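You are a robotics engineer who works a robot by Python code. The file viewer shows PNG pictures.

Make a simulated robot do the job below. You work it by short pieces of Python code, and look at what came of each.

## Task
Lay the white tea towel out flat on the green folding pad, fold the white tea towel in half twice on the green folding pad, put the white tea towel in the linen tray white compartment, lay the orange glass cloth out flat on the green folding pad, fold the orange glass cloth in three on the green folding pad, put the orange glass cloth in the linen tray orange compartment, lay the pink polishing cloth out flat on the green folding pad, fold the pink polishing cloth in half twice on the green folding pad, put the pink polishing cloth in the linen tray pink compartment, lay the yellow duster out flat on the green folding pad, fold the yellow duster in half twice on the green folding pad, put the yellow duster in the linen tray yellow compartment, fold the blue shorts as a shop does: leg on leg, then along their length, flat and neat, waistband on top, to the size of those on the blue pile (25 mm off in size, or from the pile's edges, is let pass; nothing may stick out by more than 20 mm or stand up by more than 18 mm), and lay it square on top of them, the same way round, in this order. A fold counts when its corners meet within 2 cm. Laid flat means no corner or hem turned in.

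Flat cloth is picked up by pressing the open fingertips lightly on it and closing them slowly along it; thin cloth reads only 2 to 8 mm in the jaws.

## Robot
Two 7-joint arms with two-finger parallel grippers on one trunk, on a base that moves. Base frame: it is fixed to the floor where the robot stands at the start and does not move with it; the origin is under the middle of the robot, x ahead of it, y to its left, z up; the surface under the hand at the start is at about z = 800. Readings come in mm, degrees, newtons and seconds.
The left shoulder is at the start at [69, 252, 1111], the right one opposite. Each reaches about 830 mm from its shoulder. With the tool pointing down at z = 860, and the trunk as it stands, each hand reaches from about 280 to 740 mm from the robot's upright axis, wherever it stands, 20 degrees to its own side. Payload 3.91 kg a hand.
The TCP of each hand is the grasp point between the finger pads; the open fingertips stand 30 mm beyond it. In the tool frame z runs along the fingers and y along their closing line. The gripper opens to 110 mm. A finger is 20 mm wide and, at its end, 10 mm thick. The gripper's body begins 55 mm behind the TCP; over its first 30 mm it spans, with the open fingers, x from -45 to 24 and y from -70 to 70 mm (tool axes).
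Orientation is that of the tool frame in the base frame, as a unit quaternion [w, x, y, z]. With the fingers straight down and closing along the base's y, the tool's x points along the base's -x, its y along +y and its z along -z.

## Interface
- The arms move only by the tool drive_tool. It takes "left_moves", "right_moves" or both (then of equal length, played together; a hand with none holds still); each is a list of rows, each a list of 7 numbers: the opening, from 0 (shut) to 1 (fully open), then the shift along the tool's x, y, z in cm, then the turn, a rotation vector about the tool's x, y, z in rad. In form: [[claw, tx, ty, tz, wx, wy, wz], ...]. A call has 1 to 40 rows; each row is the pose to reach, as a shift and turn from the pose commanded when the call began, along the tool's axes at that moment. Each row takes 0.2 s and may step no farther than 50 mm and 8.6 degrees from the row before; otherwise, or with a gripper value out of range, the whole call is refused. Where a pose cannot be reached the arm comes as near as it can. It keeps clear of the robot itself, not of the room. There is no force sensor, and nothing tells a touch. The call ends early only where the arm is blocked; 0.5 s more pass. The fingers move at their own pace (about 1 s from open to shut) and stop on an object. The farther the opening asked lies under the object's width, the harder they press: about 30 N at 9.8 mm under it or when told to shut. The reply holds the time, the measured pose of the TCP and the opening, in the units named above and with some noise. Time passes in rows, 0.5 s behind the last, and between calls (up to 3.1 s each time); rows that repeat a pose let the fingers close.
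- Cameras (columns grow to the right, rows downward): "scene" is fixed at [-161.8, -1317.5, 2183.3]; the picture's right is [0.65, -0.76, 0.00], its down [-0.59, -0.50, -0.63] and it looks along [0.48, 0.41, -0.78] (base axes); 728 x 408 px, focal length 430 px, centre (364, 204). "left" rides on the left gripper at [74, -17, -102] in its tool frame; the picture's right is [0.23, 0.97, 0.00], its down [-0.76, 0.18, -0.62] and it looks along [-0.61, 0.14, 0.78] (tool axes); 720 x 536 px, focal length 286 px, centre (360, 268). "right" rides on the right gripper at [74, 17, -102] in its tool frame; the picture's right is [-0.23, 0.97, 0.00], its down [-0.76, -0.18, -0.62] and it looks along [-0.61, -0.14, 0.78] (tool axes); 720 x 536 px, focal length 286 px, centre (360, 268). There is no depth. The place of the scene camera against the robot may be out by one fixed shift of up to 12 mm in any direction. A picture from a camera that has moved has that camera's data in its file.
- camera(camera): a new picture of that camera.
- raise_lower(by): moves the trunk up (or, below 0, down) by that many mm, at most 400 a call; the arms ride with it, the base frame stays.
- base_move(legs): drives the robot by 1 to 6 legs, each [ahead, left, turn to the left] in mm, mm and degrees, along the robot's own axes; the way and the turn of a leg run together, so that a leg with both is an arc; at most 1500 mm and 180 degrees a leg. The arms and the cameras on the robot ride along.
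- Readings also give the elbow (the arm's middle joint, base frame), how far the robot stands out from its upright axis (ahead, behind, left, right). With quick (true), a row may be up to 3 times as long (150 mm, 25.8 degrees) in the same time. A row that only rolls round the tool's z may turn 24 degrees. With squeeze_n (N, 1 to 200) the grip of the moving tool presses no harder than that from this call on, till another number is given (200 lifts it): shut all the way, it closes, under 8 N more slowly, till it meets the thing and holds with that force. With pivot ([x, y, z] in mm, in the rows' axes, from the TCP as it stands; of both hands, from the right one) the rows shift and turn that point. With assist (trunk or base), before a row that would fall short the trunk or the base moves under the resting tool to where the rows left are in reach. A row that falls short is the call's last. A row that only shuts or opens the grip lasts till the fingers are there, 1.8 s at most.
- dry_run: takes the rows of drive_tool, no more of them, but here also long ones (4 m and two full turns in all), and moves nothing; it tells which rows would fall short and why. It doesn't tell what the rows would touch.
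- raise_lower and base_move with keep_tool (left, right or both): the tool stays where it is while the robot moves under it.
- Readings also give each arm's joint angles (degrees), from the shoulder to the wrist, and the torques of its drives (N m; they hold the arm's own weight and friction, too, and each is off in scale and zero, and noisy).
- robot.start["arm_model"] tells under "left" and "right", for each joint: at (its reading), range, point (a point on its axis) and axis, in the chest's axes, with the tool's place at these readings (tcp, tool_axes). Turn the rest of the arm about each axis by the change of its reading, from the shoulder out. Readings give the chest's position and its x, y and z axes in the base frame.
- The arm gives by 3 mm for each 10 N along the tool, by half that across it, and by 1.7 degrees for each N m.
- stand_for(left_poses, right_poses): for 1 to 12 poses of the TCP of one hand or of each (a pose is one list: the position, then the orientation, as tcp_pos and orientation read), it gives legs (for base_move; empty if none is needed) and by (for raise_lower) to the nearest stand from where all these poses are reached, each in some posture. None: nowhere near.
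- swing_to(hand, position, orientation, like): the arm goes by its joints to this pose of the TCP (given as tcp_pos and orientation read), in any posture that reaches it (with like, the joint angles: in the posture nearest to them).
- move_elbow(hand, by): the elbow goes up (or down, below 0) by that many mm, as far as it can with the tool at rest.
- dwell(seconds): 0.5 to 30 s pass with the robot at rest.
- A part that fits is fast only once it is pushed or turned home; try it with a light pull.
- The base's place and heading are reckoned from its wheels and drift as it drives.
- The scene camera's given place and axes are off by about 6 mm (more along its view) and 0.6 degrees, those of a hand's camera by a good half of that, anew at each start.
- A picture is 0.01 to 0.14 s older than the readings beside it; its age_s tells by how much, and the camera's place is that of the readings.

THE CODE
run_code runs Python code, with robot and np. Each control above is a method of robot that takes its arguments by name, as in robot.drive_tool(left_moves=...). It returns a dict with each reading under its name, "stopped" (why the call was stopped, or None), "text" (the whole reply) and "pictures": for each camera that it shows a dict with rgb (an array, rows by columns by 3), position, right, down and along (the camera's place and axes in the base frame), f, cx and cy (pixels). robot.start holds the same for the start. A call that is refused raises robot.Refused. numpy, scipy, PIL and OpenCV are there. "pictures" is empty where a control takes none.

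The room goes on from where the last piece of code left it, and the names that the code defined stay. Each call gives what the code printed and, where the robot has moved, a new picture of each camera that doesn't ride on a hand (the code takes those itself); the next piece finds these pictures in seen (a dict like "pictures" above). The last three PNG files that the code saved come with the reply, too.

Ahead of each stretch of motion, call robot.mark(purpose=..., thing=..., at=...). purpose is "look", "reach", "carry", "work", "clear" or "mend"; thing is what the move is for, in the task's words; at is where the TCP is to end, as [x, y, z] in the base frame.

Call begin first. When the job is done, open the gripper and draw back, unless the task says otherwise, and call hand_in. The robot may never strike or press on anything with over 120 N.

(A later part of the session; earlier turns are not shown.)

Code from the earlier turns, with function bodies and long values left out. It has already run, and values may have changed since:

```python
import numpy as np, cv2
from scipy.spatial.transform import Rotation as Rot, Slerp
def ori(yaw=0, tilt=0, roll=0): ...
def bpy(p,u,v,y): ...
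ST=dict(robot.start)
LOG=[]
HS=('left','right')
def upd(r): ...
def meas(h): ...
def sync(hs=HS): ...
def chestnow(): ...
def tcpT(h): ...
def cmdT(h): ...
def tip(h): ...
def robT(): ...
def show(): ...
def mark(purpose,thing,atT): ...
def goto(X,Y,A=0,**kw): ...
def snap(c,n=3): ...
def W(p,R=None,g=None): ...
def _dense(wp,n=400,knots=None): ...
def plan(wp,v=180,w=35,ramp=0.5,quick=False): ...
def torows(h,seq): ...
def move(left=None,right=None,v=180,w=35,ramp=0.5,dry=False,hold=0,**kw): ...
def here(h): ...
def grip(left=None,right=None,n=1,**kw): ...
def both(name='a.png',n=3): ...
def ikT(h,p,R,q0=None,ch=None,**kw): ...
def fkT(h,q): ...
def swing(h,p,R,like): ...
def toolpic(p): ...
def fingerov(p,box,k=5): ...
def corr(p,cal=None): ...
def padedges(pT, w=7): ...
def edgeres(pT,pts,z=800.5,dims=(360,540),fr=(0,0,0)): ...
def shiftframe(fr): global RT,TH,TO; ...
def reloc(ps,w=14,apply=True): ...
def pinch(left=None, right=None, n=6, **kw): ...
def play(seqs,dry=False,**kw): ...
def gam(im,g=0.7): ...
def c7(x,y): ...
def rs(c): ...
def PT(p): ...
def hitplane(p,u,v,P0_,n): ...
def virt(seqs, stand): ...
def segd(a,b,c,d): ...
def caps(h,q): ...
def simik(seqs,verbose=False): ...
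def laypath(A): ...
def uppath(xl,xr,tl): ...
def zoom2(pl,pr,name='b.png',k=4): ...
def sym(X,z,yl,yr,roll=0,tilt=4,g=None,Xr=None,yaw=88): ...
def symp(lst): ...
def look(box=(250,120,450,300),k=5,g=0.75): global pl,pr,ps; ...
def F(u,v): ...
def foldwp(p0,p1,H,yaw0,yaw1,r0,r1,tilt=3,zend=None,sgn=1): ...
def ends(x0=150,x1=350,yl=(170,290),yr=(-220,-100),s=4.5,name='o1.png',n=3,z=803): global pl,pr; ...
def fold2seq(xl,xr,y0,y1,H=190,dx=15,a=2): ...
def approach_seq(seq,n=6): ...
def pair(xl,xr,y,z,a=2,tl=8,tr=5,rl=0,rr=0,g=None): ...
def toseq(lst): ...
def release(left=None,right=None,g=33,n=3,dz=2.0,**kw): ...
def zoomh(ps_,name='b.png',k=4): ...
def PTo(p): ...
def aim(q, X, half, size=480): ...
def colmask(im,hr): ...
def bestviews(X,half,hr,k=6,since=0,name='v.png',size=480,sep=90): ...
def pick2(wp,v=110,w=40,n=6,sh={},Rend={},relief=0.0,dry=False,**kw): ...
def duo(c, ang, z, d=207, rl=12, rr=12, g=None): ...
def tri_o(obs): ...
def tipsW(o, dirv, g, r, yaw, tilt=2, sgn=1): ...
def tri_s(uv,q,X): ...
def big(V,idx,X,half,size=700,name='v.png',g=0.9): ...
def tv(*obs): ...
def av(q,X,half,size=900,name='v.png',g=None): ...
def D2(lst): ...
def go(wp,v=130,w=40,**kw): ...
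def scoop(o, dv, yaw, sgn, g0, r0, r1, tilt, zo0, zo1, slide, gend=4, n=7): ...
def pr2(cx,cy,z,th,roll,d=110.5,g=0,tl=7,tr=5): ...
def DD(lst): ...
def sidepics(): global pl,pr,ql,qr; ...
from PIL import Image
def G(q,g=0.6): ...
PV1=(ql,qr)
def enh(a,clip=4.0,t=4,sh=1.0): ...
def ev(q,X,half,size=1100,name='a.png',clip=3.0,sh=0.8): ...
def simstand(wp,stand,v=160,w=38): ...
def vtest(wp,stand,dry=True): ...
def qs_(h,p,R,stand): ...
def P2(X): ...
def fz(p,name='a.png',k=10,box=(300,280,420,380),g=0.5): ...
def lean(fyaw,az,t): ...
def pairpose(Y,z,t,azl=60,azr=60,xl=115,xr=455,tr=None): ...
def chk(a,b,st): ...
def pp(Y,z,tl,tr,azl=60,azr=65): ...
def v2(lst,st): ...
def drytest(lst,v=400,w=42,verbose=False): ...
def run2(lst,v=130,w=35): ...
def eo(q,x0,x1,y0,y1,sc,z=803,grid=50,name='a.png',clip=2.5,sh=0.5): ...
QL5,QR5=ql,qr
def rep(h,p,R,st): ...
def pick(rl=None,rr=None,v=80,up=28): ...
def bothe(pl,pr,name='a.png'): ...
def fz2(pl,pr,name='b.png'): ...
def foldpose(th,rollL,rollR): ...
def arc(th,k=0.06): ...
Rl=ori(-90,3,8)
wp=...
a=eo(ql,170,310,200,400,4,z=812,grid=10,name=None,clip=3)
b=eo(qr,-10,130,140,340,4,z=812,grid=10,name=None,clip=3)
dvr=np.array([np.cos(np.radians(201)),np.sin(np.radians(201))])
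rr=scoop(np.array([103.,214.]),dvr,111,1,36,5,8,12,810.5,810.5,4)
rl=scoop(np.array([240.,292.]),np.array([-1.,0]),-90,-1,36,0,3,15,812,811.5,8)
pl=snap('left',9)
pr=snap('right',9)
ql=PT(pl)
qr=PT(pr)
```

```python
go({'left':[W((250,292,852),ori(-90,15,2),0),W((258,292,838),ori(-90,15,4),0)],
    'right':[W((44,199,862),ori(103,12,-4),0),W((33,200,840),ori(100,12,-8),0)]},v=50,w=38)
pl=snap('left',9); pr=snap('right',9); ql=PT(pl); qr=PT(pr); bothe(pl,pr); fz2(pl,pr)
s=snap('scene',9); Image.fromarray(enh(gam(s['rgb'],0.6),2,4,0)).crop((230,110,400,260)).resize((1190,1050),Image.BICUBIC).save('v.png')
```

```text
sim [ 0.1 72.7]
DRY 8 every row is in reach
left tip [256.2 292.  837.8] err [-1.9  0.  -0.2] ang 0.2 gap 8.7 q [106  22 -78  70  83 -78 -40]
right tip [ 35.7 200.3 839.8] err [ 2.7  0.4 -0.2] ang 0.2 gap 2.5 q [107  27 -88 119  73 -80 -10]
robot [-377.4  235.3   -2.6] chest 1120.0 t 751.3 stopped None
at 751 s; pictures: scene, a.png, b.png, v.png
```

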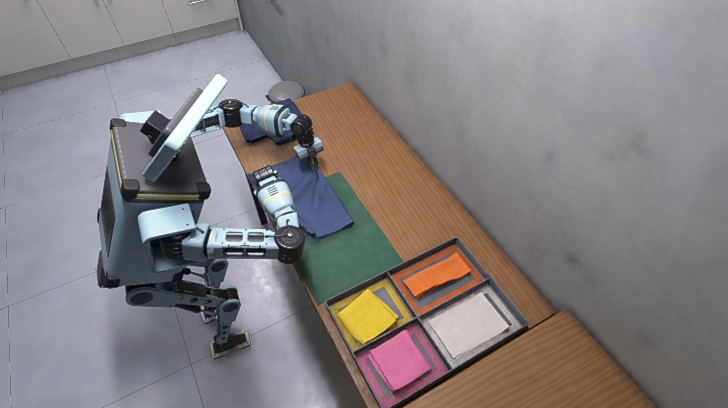

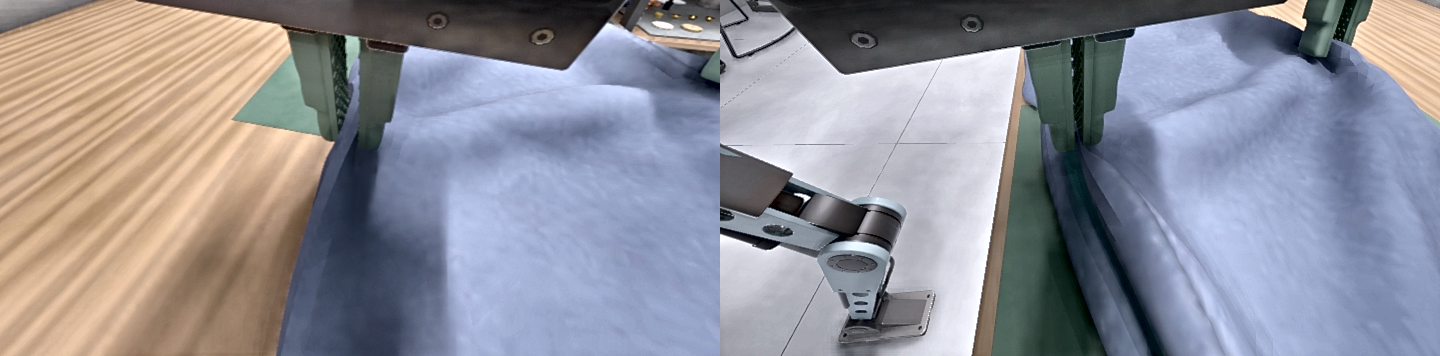

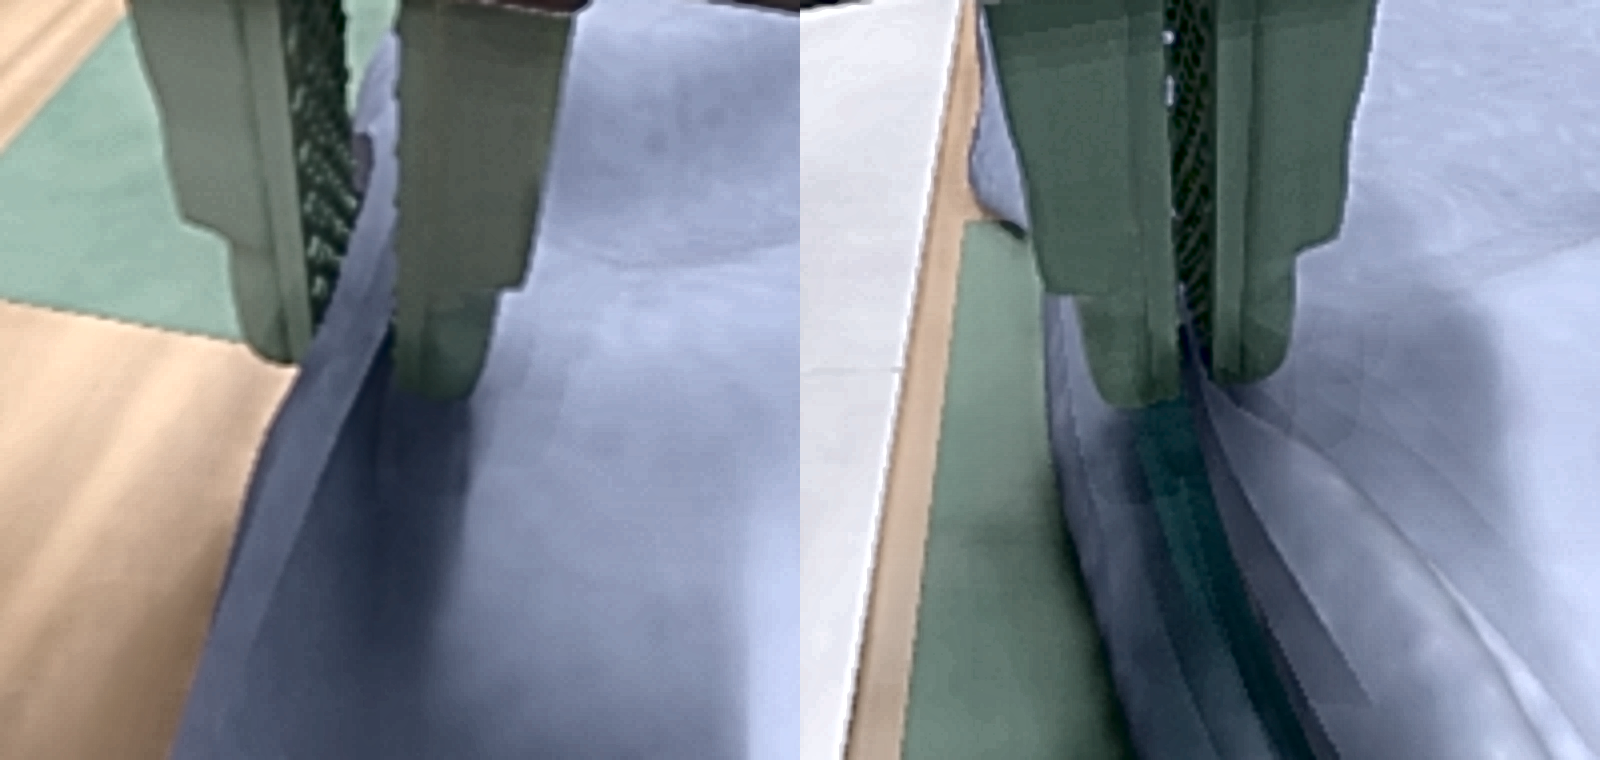

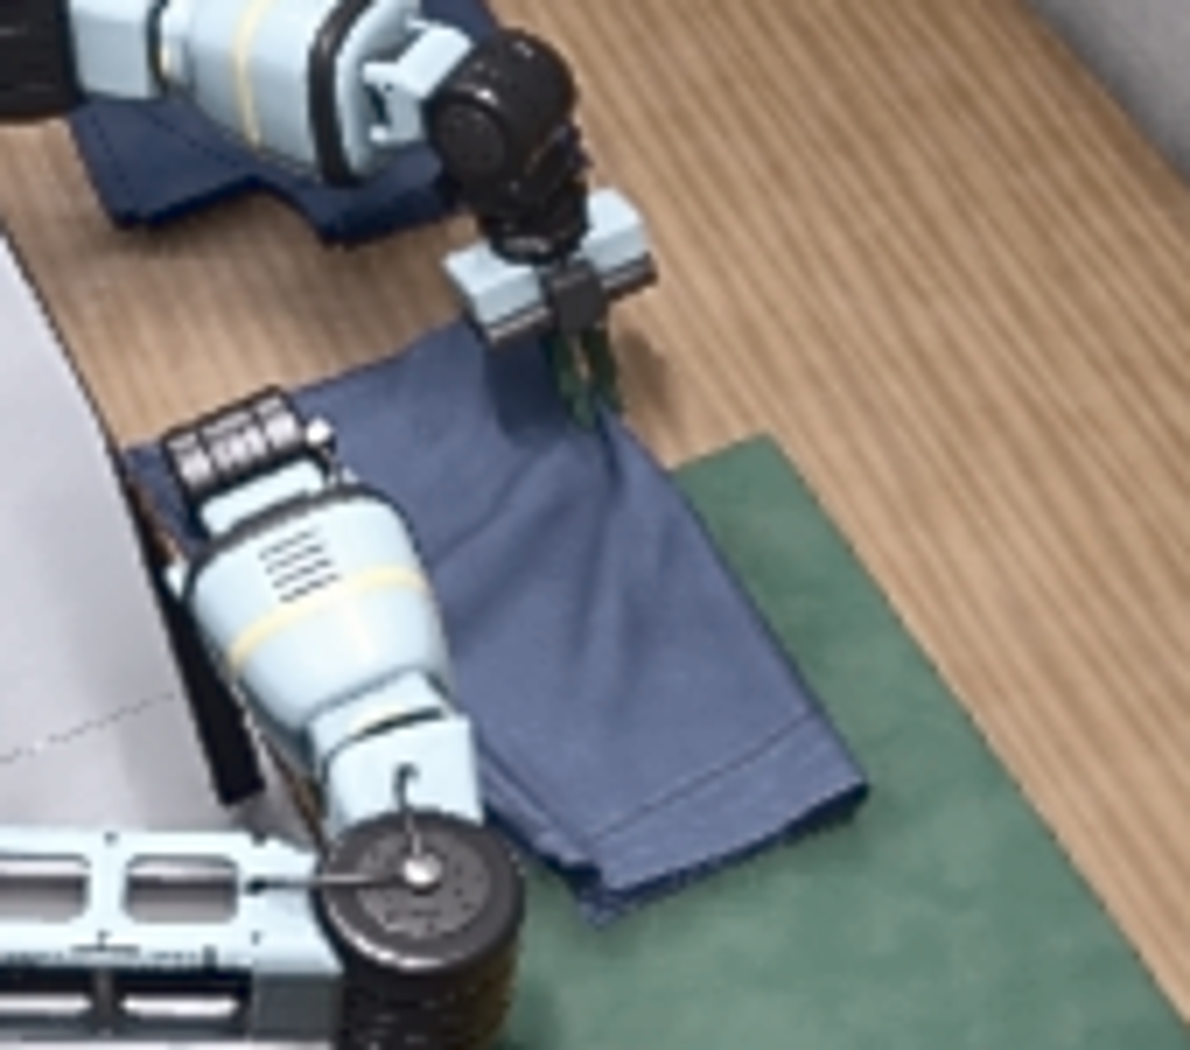

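```python
Rl=ori(-90,12,-3); Rr=ori(100,8,-20)
go({'left':[W((258,292,824),ori(-90,14,0),0),W((258,292,814),Rl,0),W((262,292,813),Rl,18),W((270,292,813),Rl,30),W((276,292,815),Rl,36),W((272,294,845),Rl,38),W((225,310,930),ori(-90,10,0),60)],
    'right':[W((34,200,825),ori(100,10,-15),0),W((34,200,812),Rr,0),W((28,199,812),Rr,14),W((20,198,812),Rr,26),W((15,197,814),Rr,32),W((20,190,845),Rr,36),W((80,100,900),ori(100,6,0),60)]},v=90,w=38)
pl=snap('left',12); pr=snap('right',12); ql=PT(pl); qr=PT(pr); bothe(pl,pr); print(ql['position'],qr['position'])
a=eo(ql,-30,330,-50,470,2.4,z=808,grid=20,name=None,clip=3); b=eo(qr,-30,330,-50,470,2.4,z=808,grid=20,name=None,clip=3)
Image.fromarray(np.vstack([a,b])).save('b.png')
```

```text
sim [  0.3 119.8]
DRY 15 every row is in reach
left tip [224.5 310.5 930.5] err [-0.4  0.4  0.6] ang 0.2 gap 59.5 q [115  23 -76  76  89 -93 -35]
right tip [ 81.9  99.3 900.7] err [ 2.  -0.7  0.7] ang 0.2 gap 59.7 q [114  36 -82 110  91 -91 -29]
robot [-377.4  235.3   -2.6] chest 1121.2 t 754.8 stopped None
[ 206.11952083  407.92876677 1049.50537887] [  82.86978063   10.68362435 1023.68573712]
at 755 s; pictures: scene, a.png, b.png
```

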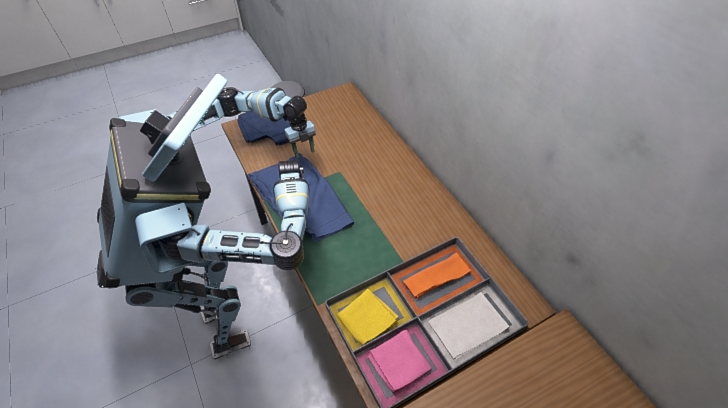

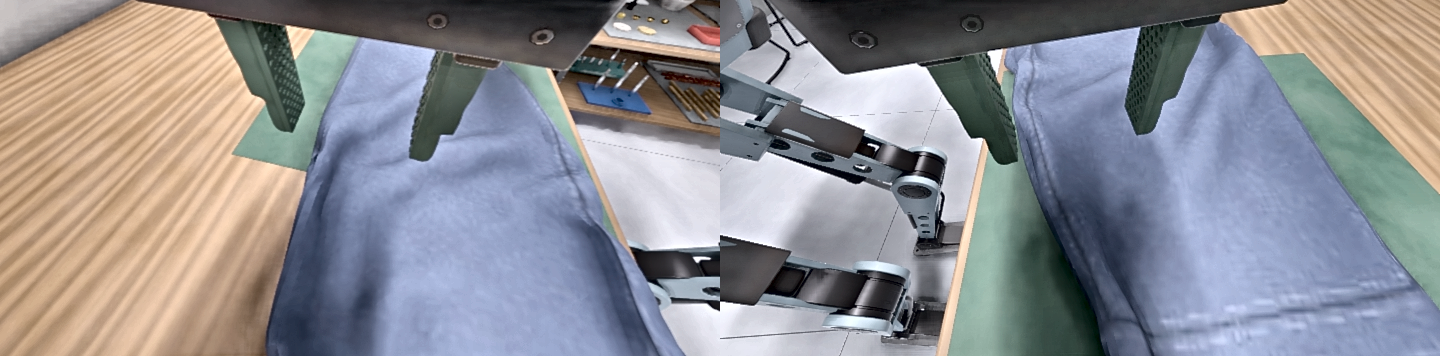

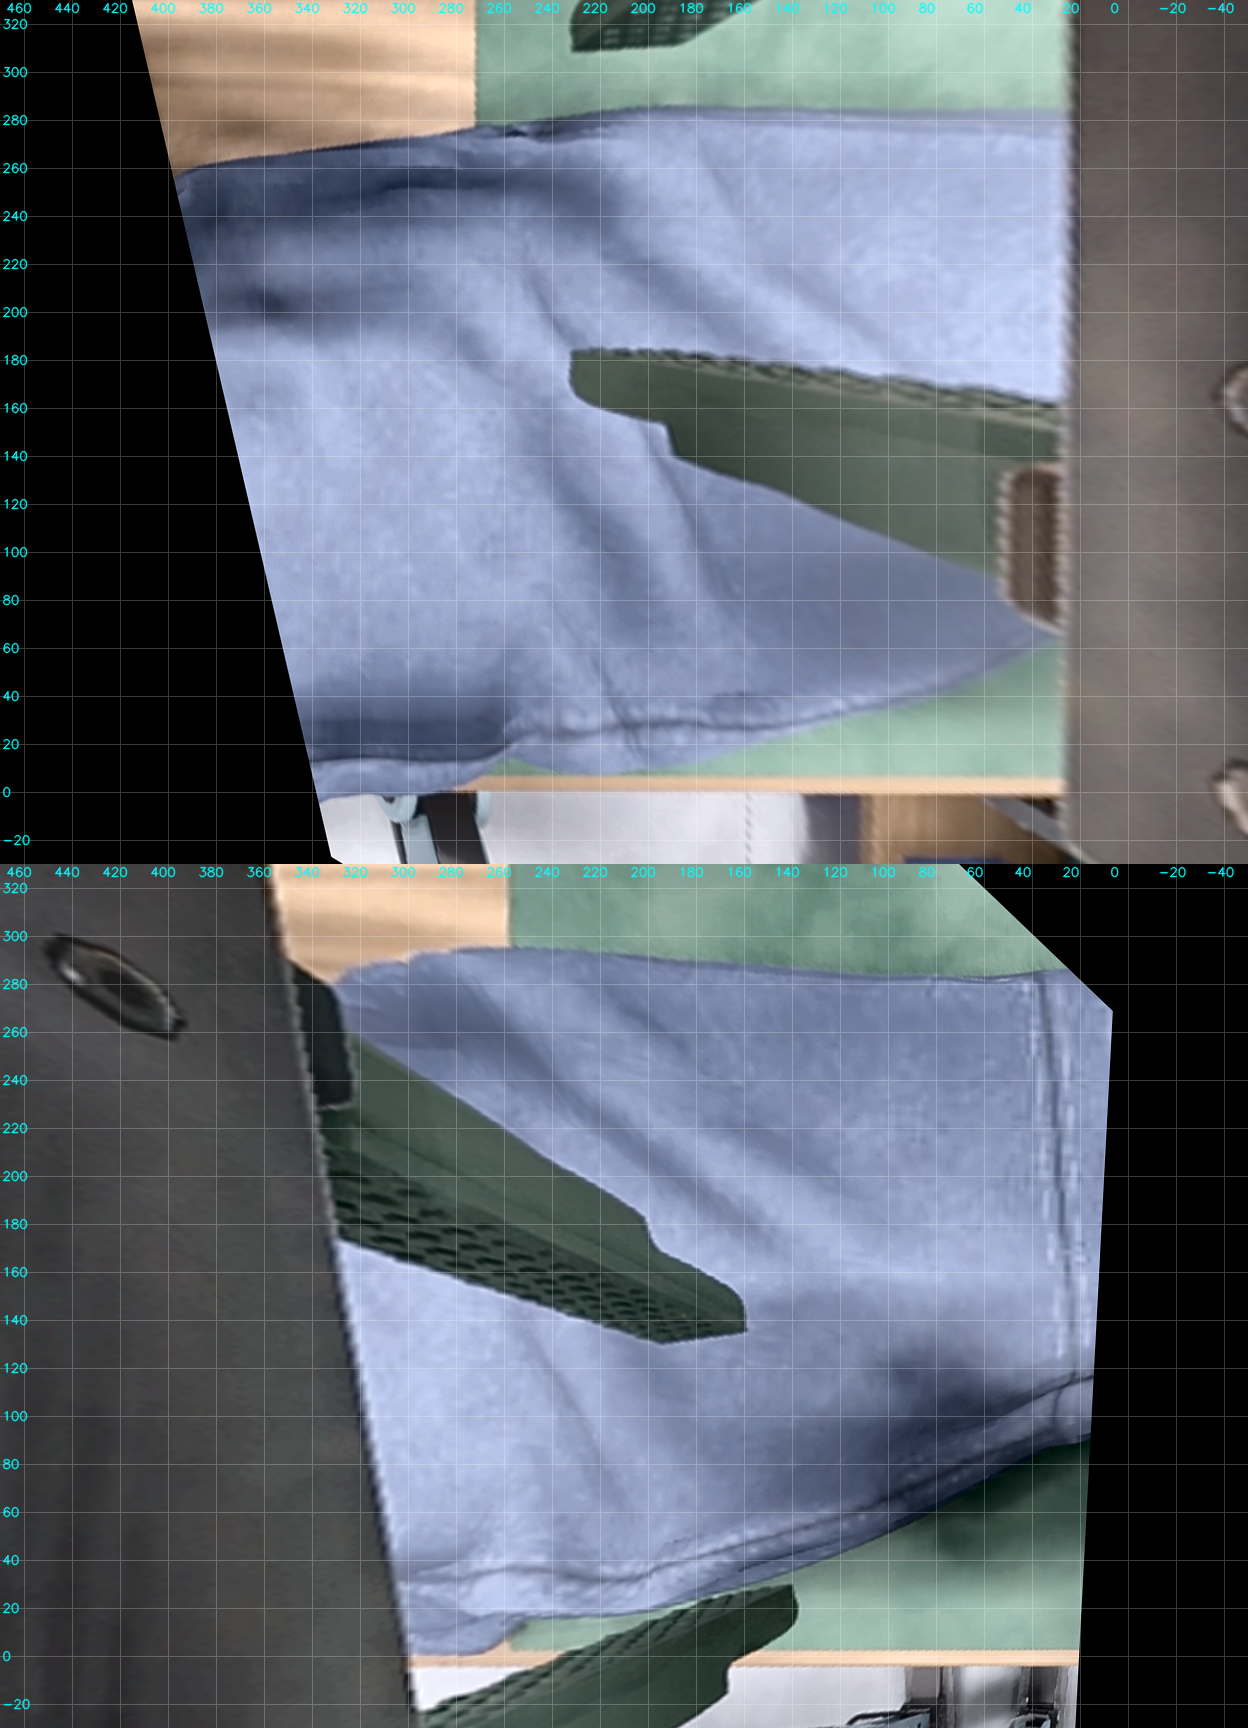

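```python
show()
import inspect
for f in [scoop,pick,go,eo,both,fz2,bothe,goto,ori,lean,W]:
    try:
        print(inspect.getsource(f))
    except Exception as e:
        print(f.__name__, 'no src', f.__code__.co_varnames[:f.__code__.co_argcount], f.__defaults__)
pl,pr=both()
ps=snap('scene',3)
from PIL import Image
Image.fromarray(ps['rgb']).resize((1456,816),Image.LANCZOS).save('s.png')
```

```text
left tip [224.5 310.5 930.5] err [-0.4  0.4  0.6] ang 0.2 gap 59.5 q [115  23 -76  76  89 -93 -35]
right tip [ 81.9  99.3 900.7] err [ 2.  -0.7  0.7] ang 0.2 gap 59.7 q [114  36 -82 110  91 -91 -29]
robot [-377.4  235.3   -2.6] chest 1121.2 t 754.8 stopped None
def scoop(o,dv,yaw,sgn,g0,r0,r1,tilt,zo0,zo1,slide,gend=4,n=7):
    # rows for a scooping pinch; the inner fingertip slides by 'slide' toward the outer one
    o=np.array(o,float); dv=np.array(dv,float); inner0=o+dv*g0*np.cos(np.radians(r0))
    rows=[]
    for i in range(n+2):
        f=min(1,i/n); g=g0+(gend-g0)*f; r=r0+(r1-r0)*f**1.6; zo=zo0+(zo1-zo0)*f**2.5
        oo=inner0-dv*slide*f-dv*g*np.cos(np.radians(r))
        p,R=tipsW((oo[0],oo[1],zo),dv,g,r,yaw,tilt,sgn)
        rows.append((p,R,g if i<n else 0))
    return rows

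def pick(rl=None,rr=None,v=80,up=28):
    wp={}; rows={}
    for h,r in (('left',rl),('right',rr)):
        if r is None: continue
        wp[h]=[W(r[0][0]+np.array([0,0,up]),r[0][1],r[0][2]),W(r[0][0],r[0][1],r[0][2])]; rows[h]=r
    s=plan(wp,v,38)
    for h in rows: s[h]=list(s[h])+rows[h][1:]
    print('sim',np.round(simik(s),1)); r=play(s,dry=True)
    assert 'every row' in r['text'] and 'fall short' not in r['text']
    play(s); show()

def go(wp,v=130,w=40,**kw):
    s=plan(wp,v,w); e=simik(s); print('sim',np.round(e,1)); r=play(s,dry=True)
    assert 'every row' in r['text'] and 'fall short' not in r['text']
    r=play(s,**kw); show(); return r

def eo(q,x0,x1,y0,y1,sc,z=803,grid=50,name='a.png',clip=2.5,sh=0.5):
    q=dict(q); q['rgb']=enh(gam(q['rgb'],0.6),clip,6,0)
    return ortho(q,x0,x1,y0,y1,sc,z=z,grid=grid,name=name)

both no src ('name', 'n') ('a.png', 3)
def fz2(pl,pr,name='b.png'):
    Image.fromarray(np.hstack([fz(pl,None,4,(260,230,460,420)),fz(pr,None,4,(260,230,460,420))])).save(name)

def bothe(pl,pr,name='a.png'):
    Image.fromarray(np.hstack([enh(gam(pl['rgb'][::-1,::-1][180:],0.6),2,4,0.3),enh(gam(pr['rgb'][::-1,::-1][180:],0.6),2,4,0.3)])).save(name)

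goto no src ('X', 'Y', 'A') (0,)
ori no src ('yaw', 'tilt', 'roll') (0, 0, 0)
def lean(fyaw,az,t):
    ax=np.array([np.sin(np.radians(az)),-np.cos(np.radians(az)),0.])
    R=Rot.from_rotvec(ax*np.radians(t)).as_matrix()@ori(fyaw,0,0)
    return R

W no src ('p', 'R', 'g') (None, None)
at 755 s; pictures: a.png, s.png
```

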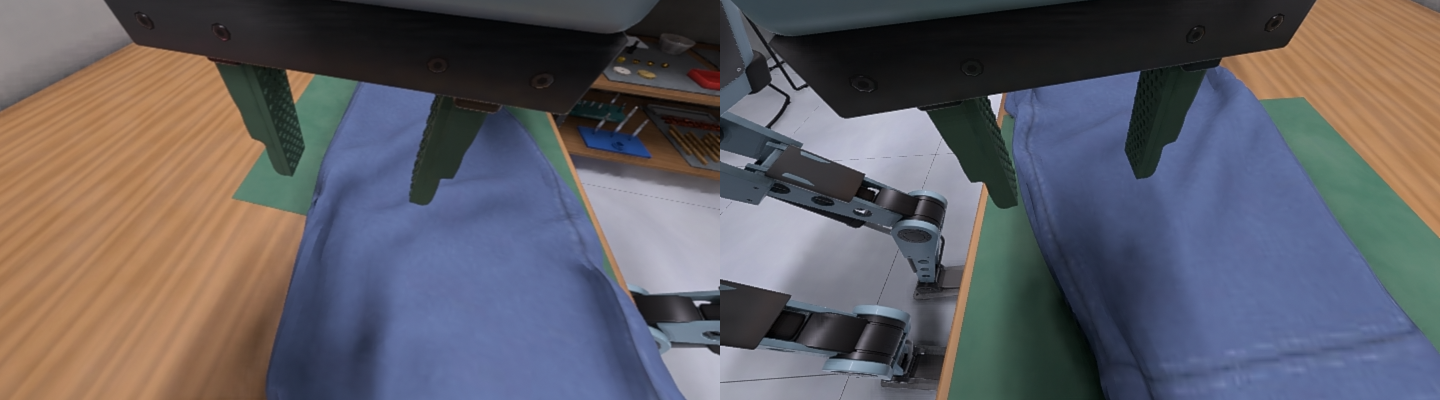

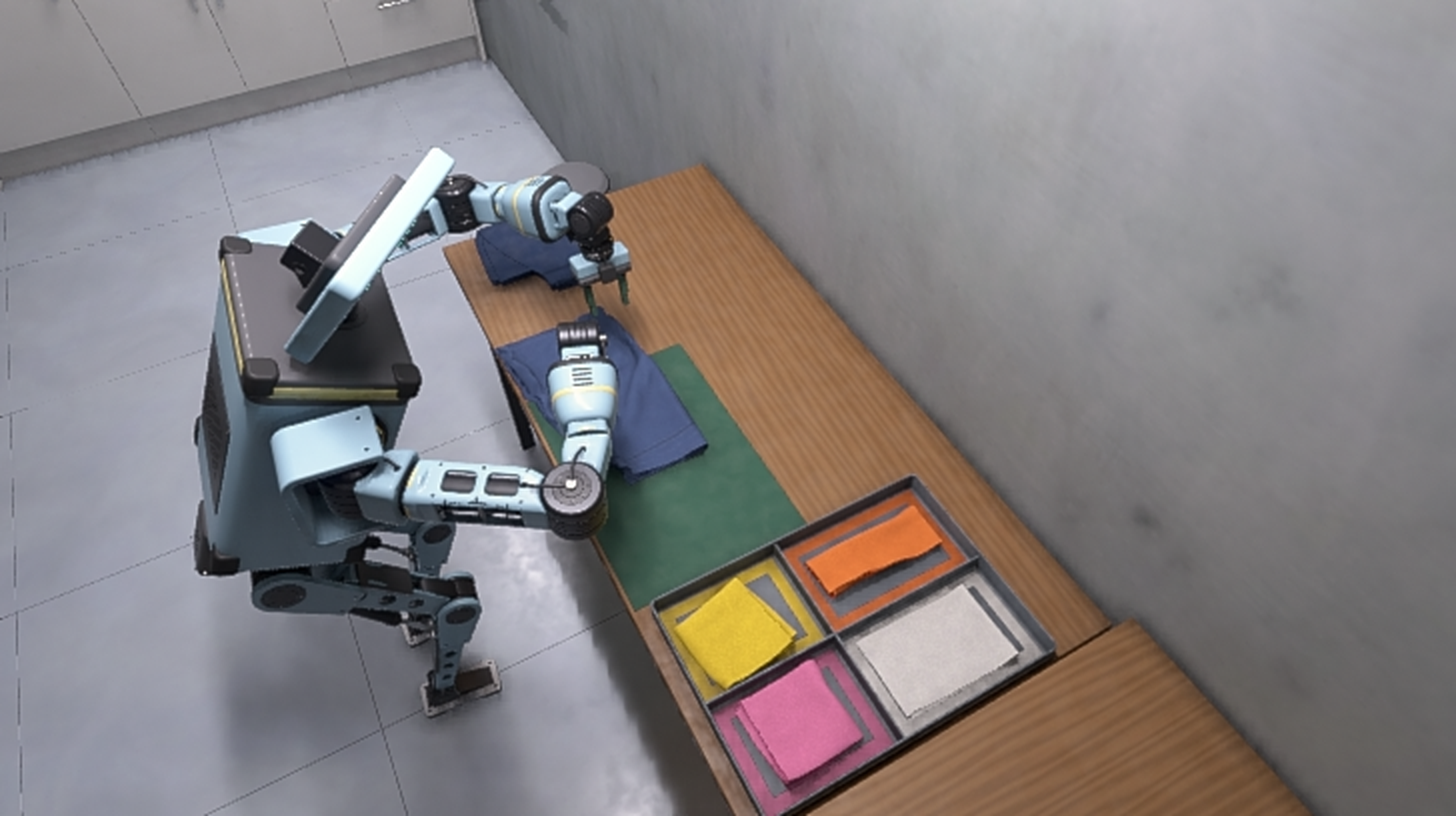

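```python
ql,qr=PT(pl),PT(pr)
eo(ql,-40,380,-60,480,2.0,z=806,name='a.png')
eo(qr,-40,380,-100,400,2.0,z=806,name='b.png')
Image.fromarray(np.hstack([enh(gam(pl['rgb'],0.6),2,4,0.3),enh(gam(pr['rgb'],0.6),2,4,0.3)])).save('c.png')
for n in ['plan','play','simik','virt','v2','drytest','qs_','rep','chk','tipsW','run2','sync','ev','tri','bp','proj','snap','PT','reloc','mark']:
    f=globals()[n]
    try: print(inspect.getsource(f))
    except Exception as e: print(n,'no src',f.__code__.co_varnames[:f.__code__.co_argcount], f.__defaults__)
```

```text
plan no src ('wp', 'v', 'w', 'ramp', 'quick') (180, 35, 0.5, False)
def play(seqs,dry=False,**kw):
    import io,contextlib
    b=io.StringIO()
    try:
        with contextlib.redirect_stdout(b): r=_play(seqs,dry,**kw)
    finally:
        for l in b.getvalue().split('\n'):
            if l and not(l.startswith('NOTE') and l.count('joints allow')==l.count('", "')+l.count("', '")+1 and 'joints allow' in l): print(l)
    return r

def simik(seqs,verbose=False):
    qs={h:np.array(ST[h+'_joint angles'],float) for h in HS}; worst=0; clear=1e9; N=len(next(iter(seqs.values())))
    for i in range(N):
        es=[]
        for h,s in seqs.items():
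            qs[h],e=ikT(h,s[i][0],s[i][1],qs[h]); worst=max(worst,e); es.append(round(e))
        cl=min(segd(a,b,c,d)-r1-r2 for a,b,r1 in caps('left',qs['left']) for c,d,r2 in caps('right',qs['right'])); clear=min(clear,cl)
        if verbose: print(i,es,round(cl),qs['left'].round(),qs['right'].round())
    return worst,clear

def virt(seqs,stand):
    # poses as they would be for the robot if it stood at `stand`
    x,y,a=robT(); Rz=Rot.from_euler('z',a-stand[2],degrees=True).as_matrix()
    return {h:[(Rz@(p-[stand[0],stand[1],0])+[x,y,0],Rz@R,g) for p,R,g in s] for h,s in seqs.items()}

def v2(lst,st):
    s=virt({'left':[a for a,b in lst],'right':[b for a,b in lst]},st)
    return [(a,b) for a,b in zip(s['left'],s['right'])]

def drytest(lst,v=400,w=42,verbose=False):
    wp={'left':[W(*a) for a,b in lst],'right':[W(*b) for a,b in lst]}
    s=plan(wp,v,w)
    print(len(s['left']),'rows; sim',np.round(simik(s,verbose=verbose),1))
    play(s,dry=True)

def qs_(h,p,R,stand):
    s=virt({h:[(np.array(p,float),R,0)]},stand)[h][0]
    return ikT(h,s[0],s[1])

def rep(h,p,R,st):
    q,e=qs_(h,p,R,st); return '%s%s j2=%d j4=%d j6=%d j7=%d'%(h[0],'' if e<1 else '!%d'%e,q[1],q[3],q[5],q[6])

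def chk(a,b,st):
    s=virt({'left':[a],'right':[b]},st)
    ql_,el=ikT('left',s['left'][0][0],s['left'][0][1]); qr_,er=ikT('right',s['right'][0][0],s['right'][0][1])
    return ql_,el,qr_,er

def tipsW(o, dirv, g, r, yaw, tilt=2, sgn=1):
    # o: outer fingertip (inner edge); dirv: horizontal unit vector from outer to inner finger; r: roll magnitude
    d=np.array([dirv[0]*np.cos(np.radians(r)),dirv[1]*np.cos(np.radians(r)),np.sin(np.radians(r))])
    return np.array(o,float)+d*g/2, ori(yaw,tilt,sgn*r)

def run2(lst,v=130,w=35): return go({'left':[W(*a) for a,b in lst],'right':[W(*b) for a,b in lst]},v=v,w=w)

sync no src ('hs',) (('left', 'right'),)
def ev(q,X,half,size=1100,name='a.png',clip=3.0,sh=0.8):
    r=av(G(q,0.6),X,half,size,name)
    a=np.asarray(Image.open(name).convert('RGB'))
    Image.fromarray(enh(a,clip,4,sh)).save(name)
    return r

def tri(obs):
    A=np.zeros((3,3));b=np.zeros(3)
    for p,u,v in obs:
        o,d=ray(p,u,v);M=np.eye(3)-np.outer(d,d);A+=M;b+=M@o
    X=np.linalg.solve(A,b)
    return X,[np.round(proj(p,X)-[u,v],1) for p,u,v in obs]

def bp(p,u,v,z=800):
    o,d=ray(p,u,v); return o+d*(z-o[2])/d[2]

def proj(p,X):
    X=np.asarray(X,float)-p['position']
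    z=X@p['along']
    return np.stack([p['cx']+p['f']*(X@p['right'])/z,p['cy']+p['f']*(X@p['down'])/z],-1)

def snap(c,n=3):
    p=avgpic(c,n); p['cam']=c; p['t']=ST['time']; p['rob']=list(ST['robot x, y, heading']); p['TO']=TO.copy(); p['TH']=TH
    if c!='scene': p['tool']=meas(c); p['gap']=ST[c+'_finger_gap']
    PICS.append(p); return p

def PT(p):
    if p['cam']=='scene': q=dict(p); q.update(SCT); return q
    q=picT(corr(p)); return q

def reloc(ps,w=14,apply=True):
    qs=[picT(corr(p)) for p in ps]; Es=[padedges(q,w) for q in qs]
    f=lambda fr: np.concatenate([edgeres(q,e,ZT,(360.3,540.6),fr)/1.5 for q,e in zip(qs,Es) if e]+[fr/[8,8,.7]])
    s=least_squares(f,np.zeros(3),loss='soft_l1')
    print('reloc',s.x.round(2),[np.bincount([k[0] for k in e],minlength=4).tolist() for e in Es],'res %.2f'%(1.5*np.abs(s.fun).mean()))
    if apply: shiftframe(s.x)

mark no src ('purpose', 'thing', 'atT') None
at 755 s; pictures: a.png, b.png, c.png
```

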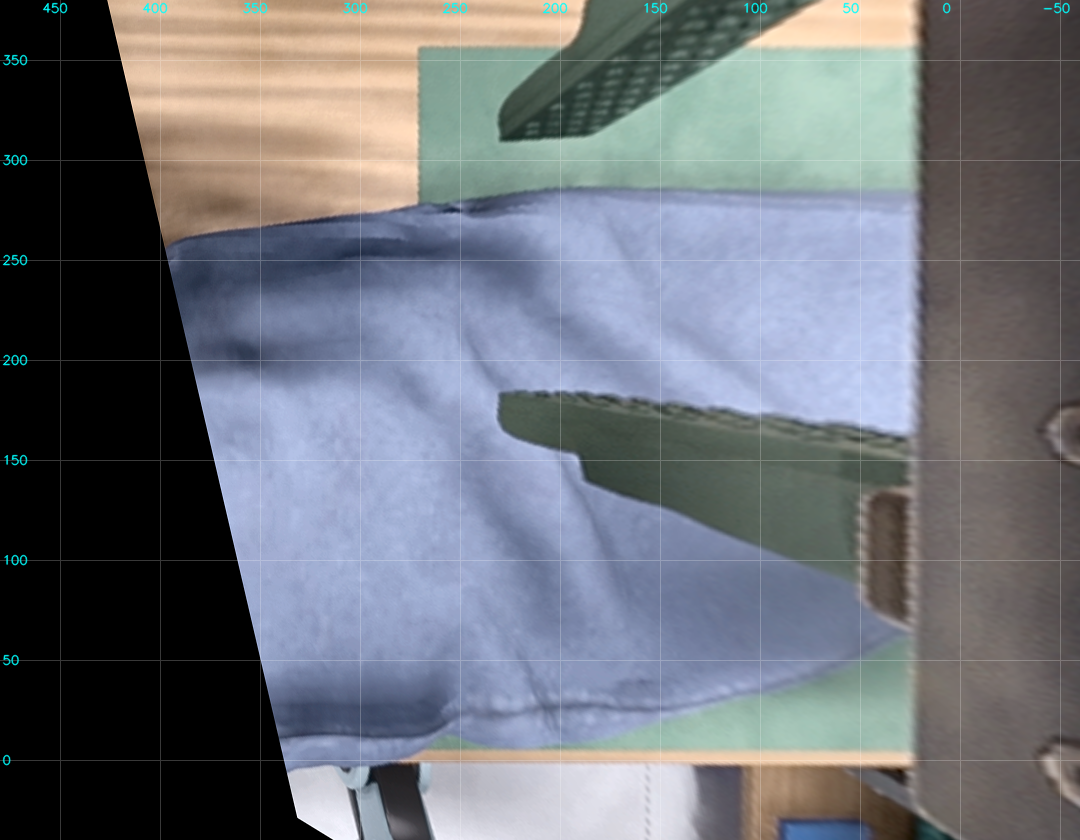

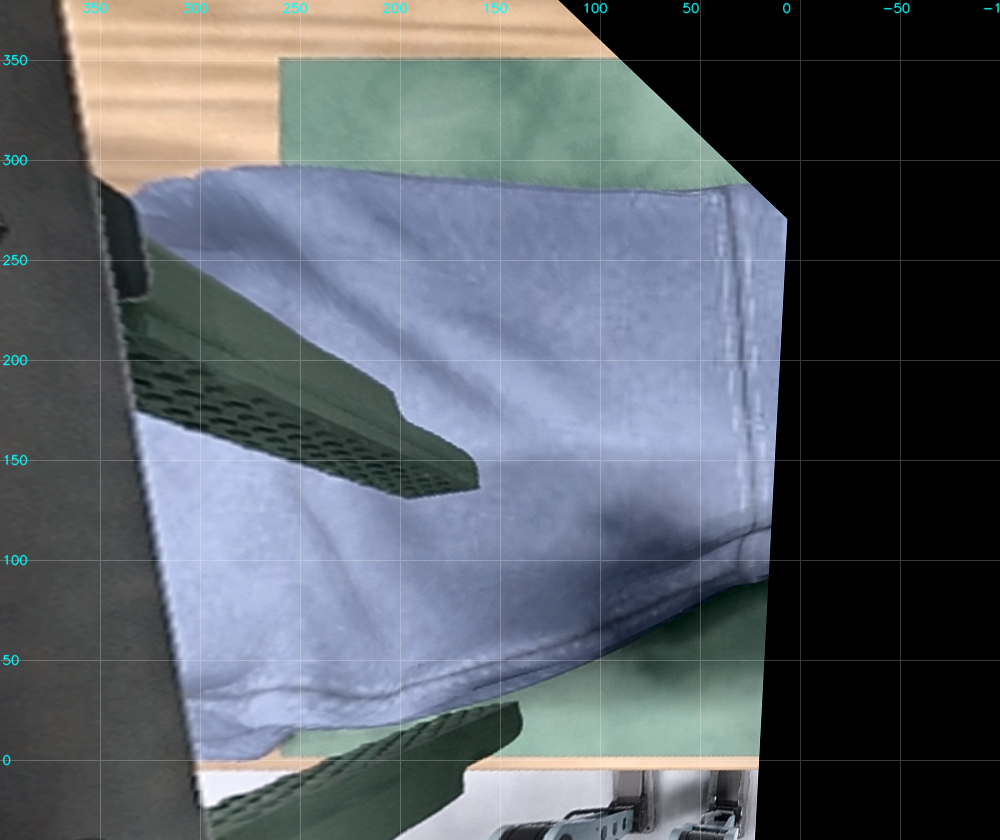

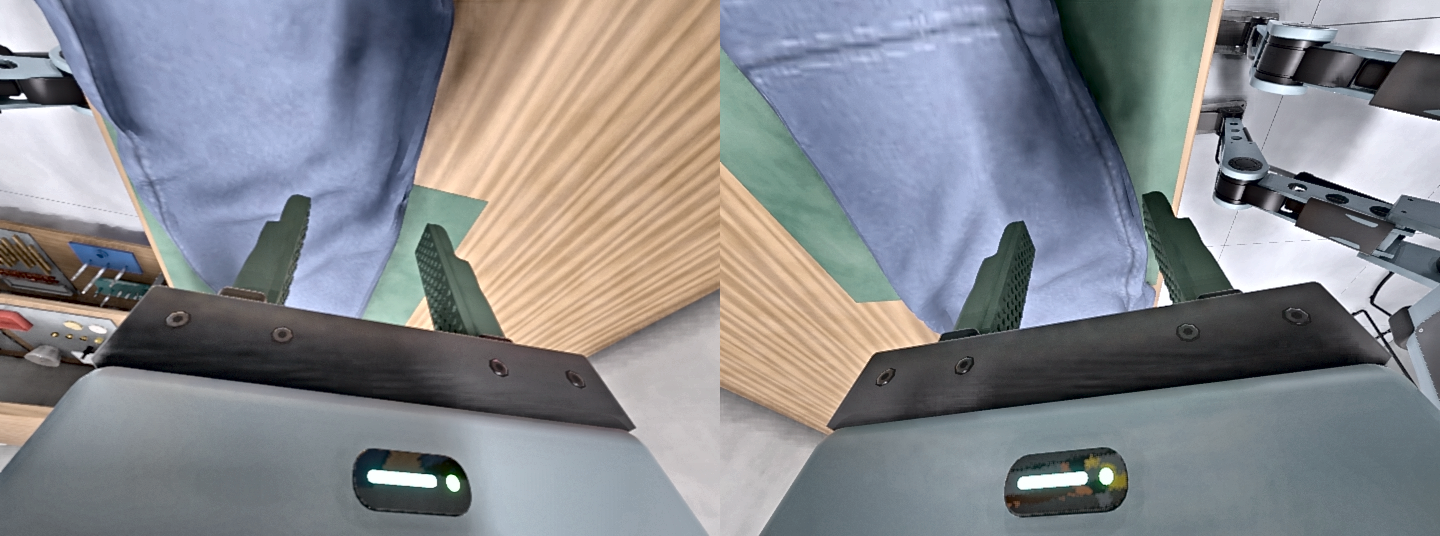

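```python
print(type(PV1), type(QL5))
def gq(x):
    return x if 'position' in x else x
try:
    eo(PV1,0,420,500,900,2.4,z=829,name='a.png')
except Exception as e: print('pv1',e)
try:
    eo(QL5,0,420,500,900,2.4,z=829,name='b.png')
except Exception as e: print('ql5',e)
Image.fromarray(np.hstack([enh(gam(PV1['rgb'],0.6),2,4,0.3),enh(gam(QL5['rgb'],0.6),2,4,0.3)])).save('c.png')
print(PV1['position'],QL5['position'])
```

```text
<class 'tuple'> <class 'dict'>
pv1 dictionary update sequence element #0 has length 16; 2 is required
Traceback (most recent call last):
  File "code286", line 10, in <module>
    Image.fromarray(np.hstack([enh(gam(PV1['rgb'],0.6),2,4,0.3),enh(gam(QL5['rgb'],0.6),2,4,0.3)])).save('c.png')
                                       ~~~^^^^^^^
TypeError: tuple indices must be integers or slices, not str
at 755 s; pictures: b.png
```

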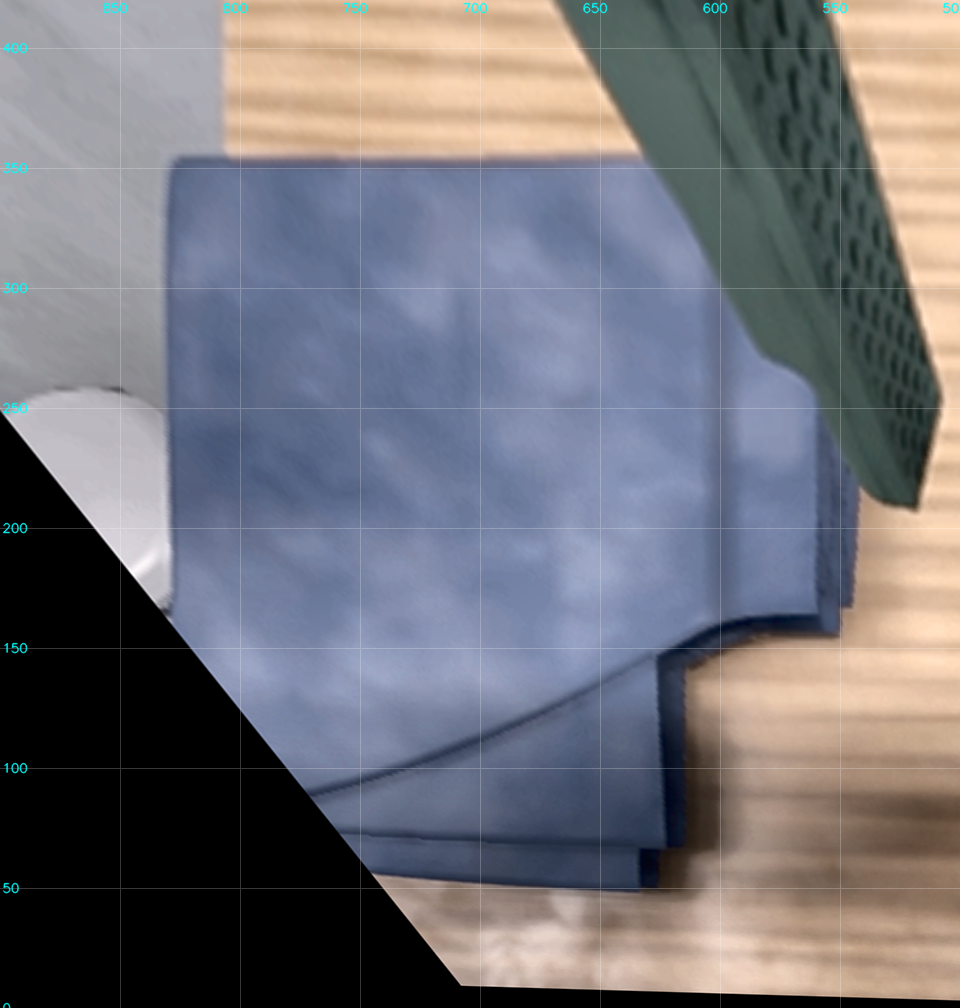

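```python
print(chestnow())
print(robot.start['chest position'],robot.start['chest axes'],robot.start['trunk travel left (down, up)'],robot.start['robot x, y, heading'])
print(len(LOG),type(LOG[-1]))
try:
    print(LOG[-1] if not isinstance(LOG[-1],dict) else list(LOG[-1].keys()))
except Exception as e: print(e)
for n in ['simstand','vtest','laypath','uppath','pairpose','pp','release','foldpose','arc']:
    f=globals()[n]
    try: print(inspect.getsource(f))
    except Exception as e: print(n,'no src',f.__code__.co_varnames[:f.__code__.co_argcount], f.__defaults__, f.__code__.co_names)
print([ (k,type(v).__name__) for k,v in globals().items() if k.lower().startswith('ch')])
```

```text
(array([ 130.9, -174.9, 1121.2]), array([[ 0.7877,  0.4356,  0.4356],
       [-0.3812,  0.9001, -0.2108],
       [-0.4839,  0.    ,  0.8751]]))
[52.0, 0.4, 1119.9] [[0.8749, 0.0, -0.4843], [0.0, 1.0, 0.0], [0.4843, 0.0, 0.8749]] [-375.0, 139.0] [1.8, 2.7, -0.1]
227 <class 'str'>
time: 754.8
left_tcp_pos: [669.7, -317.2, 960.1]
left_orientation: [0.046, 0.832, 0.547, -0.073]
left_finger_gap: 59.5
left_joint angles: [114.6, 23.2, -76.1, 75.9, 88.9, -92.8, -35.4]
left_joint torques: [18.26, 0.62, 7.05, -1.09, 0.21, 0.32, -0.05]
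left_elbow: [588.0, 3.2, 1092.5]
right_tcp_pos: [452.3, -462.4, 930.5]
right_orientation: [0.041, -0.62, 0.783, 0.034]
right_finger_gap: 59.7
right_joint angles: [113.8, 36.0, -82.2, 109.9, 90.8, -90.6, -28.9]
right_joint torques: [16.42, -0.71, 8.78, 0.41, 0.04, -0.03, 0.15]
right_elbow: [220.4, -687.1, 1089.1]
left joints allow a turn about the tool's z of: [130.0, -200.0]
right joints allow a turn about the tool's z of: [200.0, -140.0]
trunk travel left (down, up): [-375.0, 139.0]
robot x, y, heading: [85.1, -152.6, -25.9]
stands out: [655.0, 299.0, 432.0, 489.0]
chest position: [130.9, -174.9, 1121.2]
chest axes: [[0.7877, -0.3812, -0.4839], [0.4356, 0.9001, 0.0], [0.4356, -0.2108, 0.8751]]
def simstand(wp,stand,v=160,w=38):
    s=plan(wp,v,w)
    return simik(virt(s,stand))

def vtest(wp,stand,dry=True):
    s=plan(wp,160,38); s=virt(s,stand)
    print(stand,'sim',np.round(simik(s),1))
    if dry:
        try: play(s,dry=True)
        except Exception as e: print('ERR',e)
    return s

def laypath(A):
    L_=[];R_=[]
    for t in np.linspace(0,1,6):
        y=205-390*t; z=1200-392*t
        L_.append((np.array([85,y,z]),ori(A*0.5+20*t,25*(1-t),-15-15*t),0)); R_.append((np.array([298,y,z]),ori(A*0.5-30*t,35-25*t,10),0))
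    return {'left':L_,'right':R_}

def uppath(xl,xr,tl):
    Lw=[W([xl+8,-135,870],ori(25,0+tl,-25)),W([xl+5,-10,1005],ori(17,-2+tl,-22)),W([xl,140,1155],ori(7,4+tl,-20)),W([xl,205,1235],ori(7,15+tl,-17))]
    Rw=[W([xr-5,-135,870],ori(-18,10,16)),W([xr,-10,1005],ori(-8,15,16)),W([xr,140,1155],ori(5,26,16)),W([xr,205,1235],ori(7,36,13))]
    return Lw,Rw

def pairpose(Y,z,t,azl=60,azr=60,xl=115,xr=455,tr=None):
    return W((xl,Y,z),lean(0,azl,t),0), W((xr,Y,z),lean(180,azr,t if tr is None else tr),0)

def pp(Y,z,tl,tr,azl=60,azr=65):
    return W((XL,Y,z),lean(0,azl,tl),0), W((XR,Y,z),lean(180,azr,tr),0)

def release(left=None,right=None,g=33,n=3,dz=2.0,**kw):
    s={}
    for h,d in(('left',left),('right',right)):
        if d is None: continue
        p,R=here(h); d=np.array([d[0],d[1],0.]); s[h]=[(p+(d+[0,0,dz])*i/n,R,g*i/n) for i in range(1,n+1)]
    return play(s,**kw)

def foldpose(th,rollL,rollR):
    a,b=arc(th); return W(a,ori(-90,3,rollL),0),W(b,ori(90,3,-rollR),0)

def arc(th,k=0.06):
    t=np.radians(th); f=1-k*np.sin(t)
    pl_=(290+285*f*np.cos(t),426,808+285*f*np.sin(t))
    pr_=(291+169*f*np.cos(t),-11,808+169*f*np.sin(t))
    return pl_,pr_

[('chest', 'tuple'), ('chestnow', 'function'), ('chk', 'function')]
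at 755 s; pictures: none, as the robot has not moved
```

```python
import re,json
seenc={}
for t in LOG:
    if not isinstance(t,str): continue
    try:
        cp=json.loads(re.search(r'chest position: (.*)',t).group(1)); ca=json.loads(re.search(r'chest axes: (.*)',t).group(1)); rb=json.loads(re.search(r'robot x, y, heading: (.*)',t).group(1)); tr=json.loads(re.search(r'trunk travel left \(down, up\): (.*)',t).group(1))
    except Exception as e: continue
    Rz=Rot.from_euler('z',-rb[2],degrees=True).as_matrix()
    c=Rz@(np.array(cp)-[rb[0],rb[1],0]); A_=Rz@np.array(ca).T
    key=int(round(cp[2]/8))
    seenc[key]=(c.round(1),round(np.degrees(np.arctan2(A_[0,2],A_[2,2])),1),tr)
for k in sorted(seenc): print(seenc[k])
```

```text
(array([ 5.2600e+01, -5.0000e-01,  1.1129e+03]), np.float64(29.5), [-368.0, 146.0])
(array([ 5.0900e+01, -1.0000e-01,  1.1212e+03]), np.float64(28.9), [-375.0, 139.0])
(array([  48.5,   -2.4, 1126. ]), np.float64(28.6), [-378.0, 136.0])
(array([-1.5500e+01,  7.0000e-01,  1.2618e+03]), np.float64(7.2), [-513.0, 2.0])
at 755 s; pictures: none, as the robot has not moved
```

```python
def chestfor(f):
    # chest pose (base frame) for the robot where it stands now, trunk fraction f (0 bowed, 1 upright)
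    x,y,a=ST['robot x, y, heading']; Rz=Rot.from_euler('z',a,degrees=True).as_matrix()
    c=np.array([51.5,0,1121.])*(1-f)+np.array([-15.5,0,1261.8])*f; pit=29*(1-f)+7.2*f
    return (Rz@c+[x,y,0], Rz@Rot.from_euler('y',pit,degrees=True).as_matrix())
print(chestfor(0)[0].round(1),chestfor(0)[1].round(3))
_chestnow=chestnow
def simpath(lst,stand,f,q0=None,verbose=False):
    global chestnow
    ch=chestfor(f); chestnow=lambda: ch
    try:
        s=v2(lst,stand); qs={h:np.array(ST[h+'_joint angles'],float) for h in HS} if q0 is None else dict(q0)
        out=[]
        for a,b in s:
            qs['left'],el=ikT('left',a[0],a[1],qs['left']); qs['right'],er=ikT('right',b[0],b[1],qs['right'])
            cl=min(segd(a_,b_,c,d)-r1-r2 for a_,b_,r1 in caps('left',qs['left']) for c,d,r2 in caps('right',qs['right']))
            out.append((el,er,cl,qs['left'].copy(),qs['right'].copy()))
            if verbose: print(round(el),round(er),round(cl),qs['left'].round().astype(int),qs['right'].round().astype(int))
    finally: chestnow=_chestnow
    return out
def layl(tl0=20,tl1=12,tr0=15,tr1=10,rl=10,rr=5,Y0=530,Y1=818,xl=348,xr=92,n=6):
    L_=[]
    for t in np.linspace(0,1,n):
        Y=Y0+(Y1-Y0)*t; z=1110-(1110-845)*t
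        L_.append(((np.array([xl,Y,z]),ori(-90,tl0+(tl1-tl0)*t,rl),0),(np.array([xr,Y,z]),ori(90,tr0+(tr1-tr0)*t,rr),0)))
    return L_
res=[]
for f in (0,1):
  for A in (0,-15,-30):
    for Xb in (-200,-250,-300,-340):
      for Yb in (560,620,680,740,800,860,920):
        o=simpath(layl(n=4),(Xb,Yb,A),f)
        e=max(max(a[0],a[1]) for a in o); cl=min(a[2] for a in o)
        j4=min(min(a[3][3],a[4][3]) for a in o); j4m=max(max(a[3][3],a[4][3]) for a in o); j6=max(max(abs(a[3][5]),abs(a[4][5])) for a in o); j2=min(min(a[3][1],a[4][1]) for a in o)
        if e<1: res.append((f,A,Xb,Yb,round(cl),round(j4),round(j4m),round(j6),round(j2)))
for r in res: print(r)
```

```text
[ 131.4 -175.1 1121. ] [[ 0.787  0.437  0.436]
 [-0.382  0.9   -0.212]
 [-0.485  0.     0.875]]
(0, 0, -200, 620, 65, 72, 128, 94, -15)
(0, 0, -200, 680, 65, 60, 133, 97, -8)
(0, 0, -200, 740, 65, 41, 138, 101, -19)
(0, 0, -250, 620, 65, 55, 119, 97, -13)
(0, 0, -250, 680, 65, 39, 125, 100, -14)
(0, 0, -300, 620, 65, 27, 110, 100, -13)
(0, -15, -200, 680, 65, 82, 121, 98, -19)
(0, -15, -200, 740, 65, 69, 125, 101, -9)
(0, -15, -200, 800, 65, 52, 128, 105, -7)
(0, -15, -250, 680, 65, 69, 111, 100, -19)
(0, -15, -250, 740, 65, 55, 116, 103, -9)
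(0, -15, -250, 800, 65, 30, 118, 107, -14)
(0, -15, -300, 740, 65, 32, 105, 105, -10)
(0, -30, -200, 800, 65, 77, 125, 106, -12)
(0, -30, -200, 860, 65, 61, 120, 110, -2)
(0, -30, -200, 920, 65, 35, 119, 111, -10)
(0, -30, -250, 800, 65, 66, 115, 107, -15)
(0, -30, -250, 860, 65, 47, 110, 111, -5)
(0, -30, -300, 800, 65, 51, 103, 109, -18)
(1, 0, -200, 620, 65, 64, 129, 81, -15)
(1, 0, -200, 680, 65, 50, 132, 83, -9)
(1, 0, -250, 620, 65, 42, 119, 83, -16)
(1, -15, -200, 680, 65, 75, 119, 85, -18)
(1, -15, -200, 740, 65, 61, 119, 87, -8)
(1, -15, -200, 800, 65, 39, 120, 90, -11)
(1, -15, -250, 740, 65, 40, 107, 88, -10)
(1, -30, -200, 740, 65, 76, 105, 89, -19)
(1, -30, -200, 800, 65, 68, 106, 91, -11)
(1, -30, -200, 860, 65, 48, 105, 94, -2)
(1, -30, -250, 800, 65, 54, 93, 93, -16)
(1, -30, -250, 860, 65, 21, 92, 95, -8)
at 755 s; pictures: none, as the robot has not moved
```

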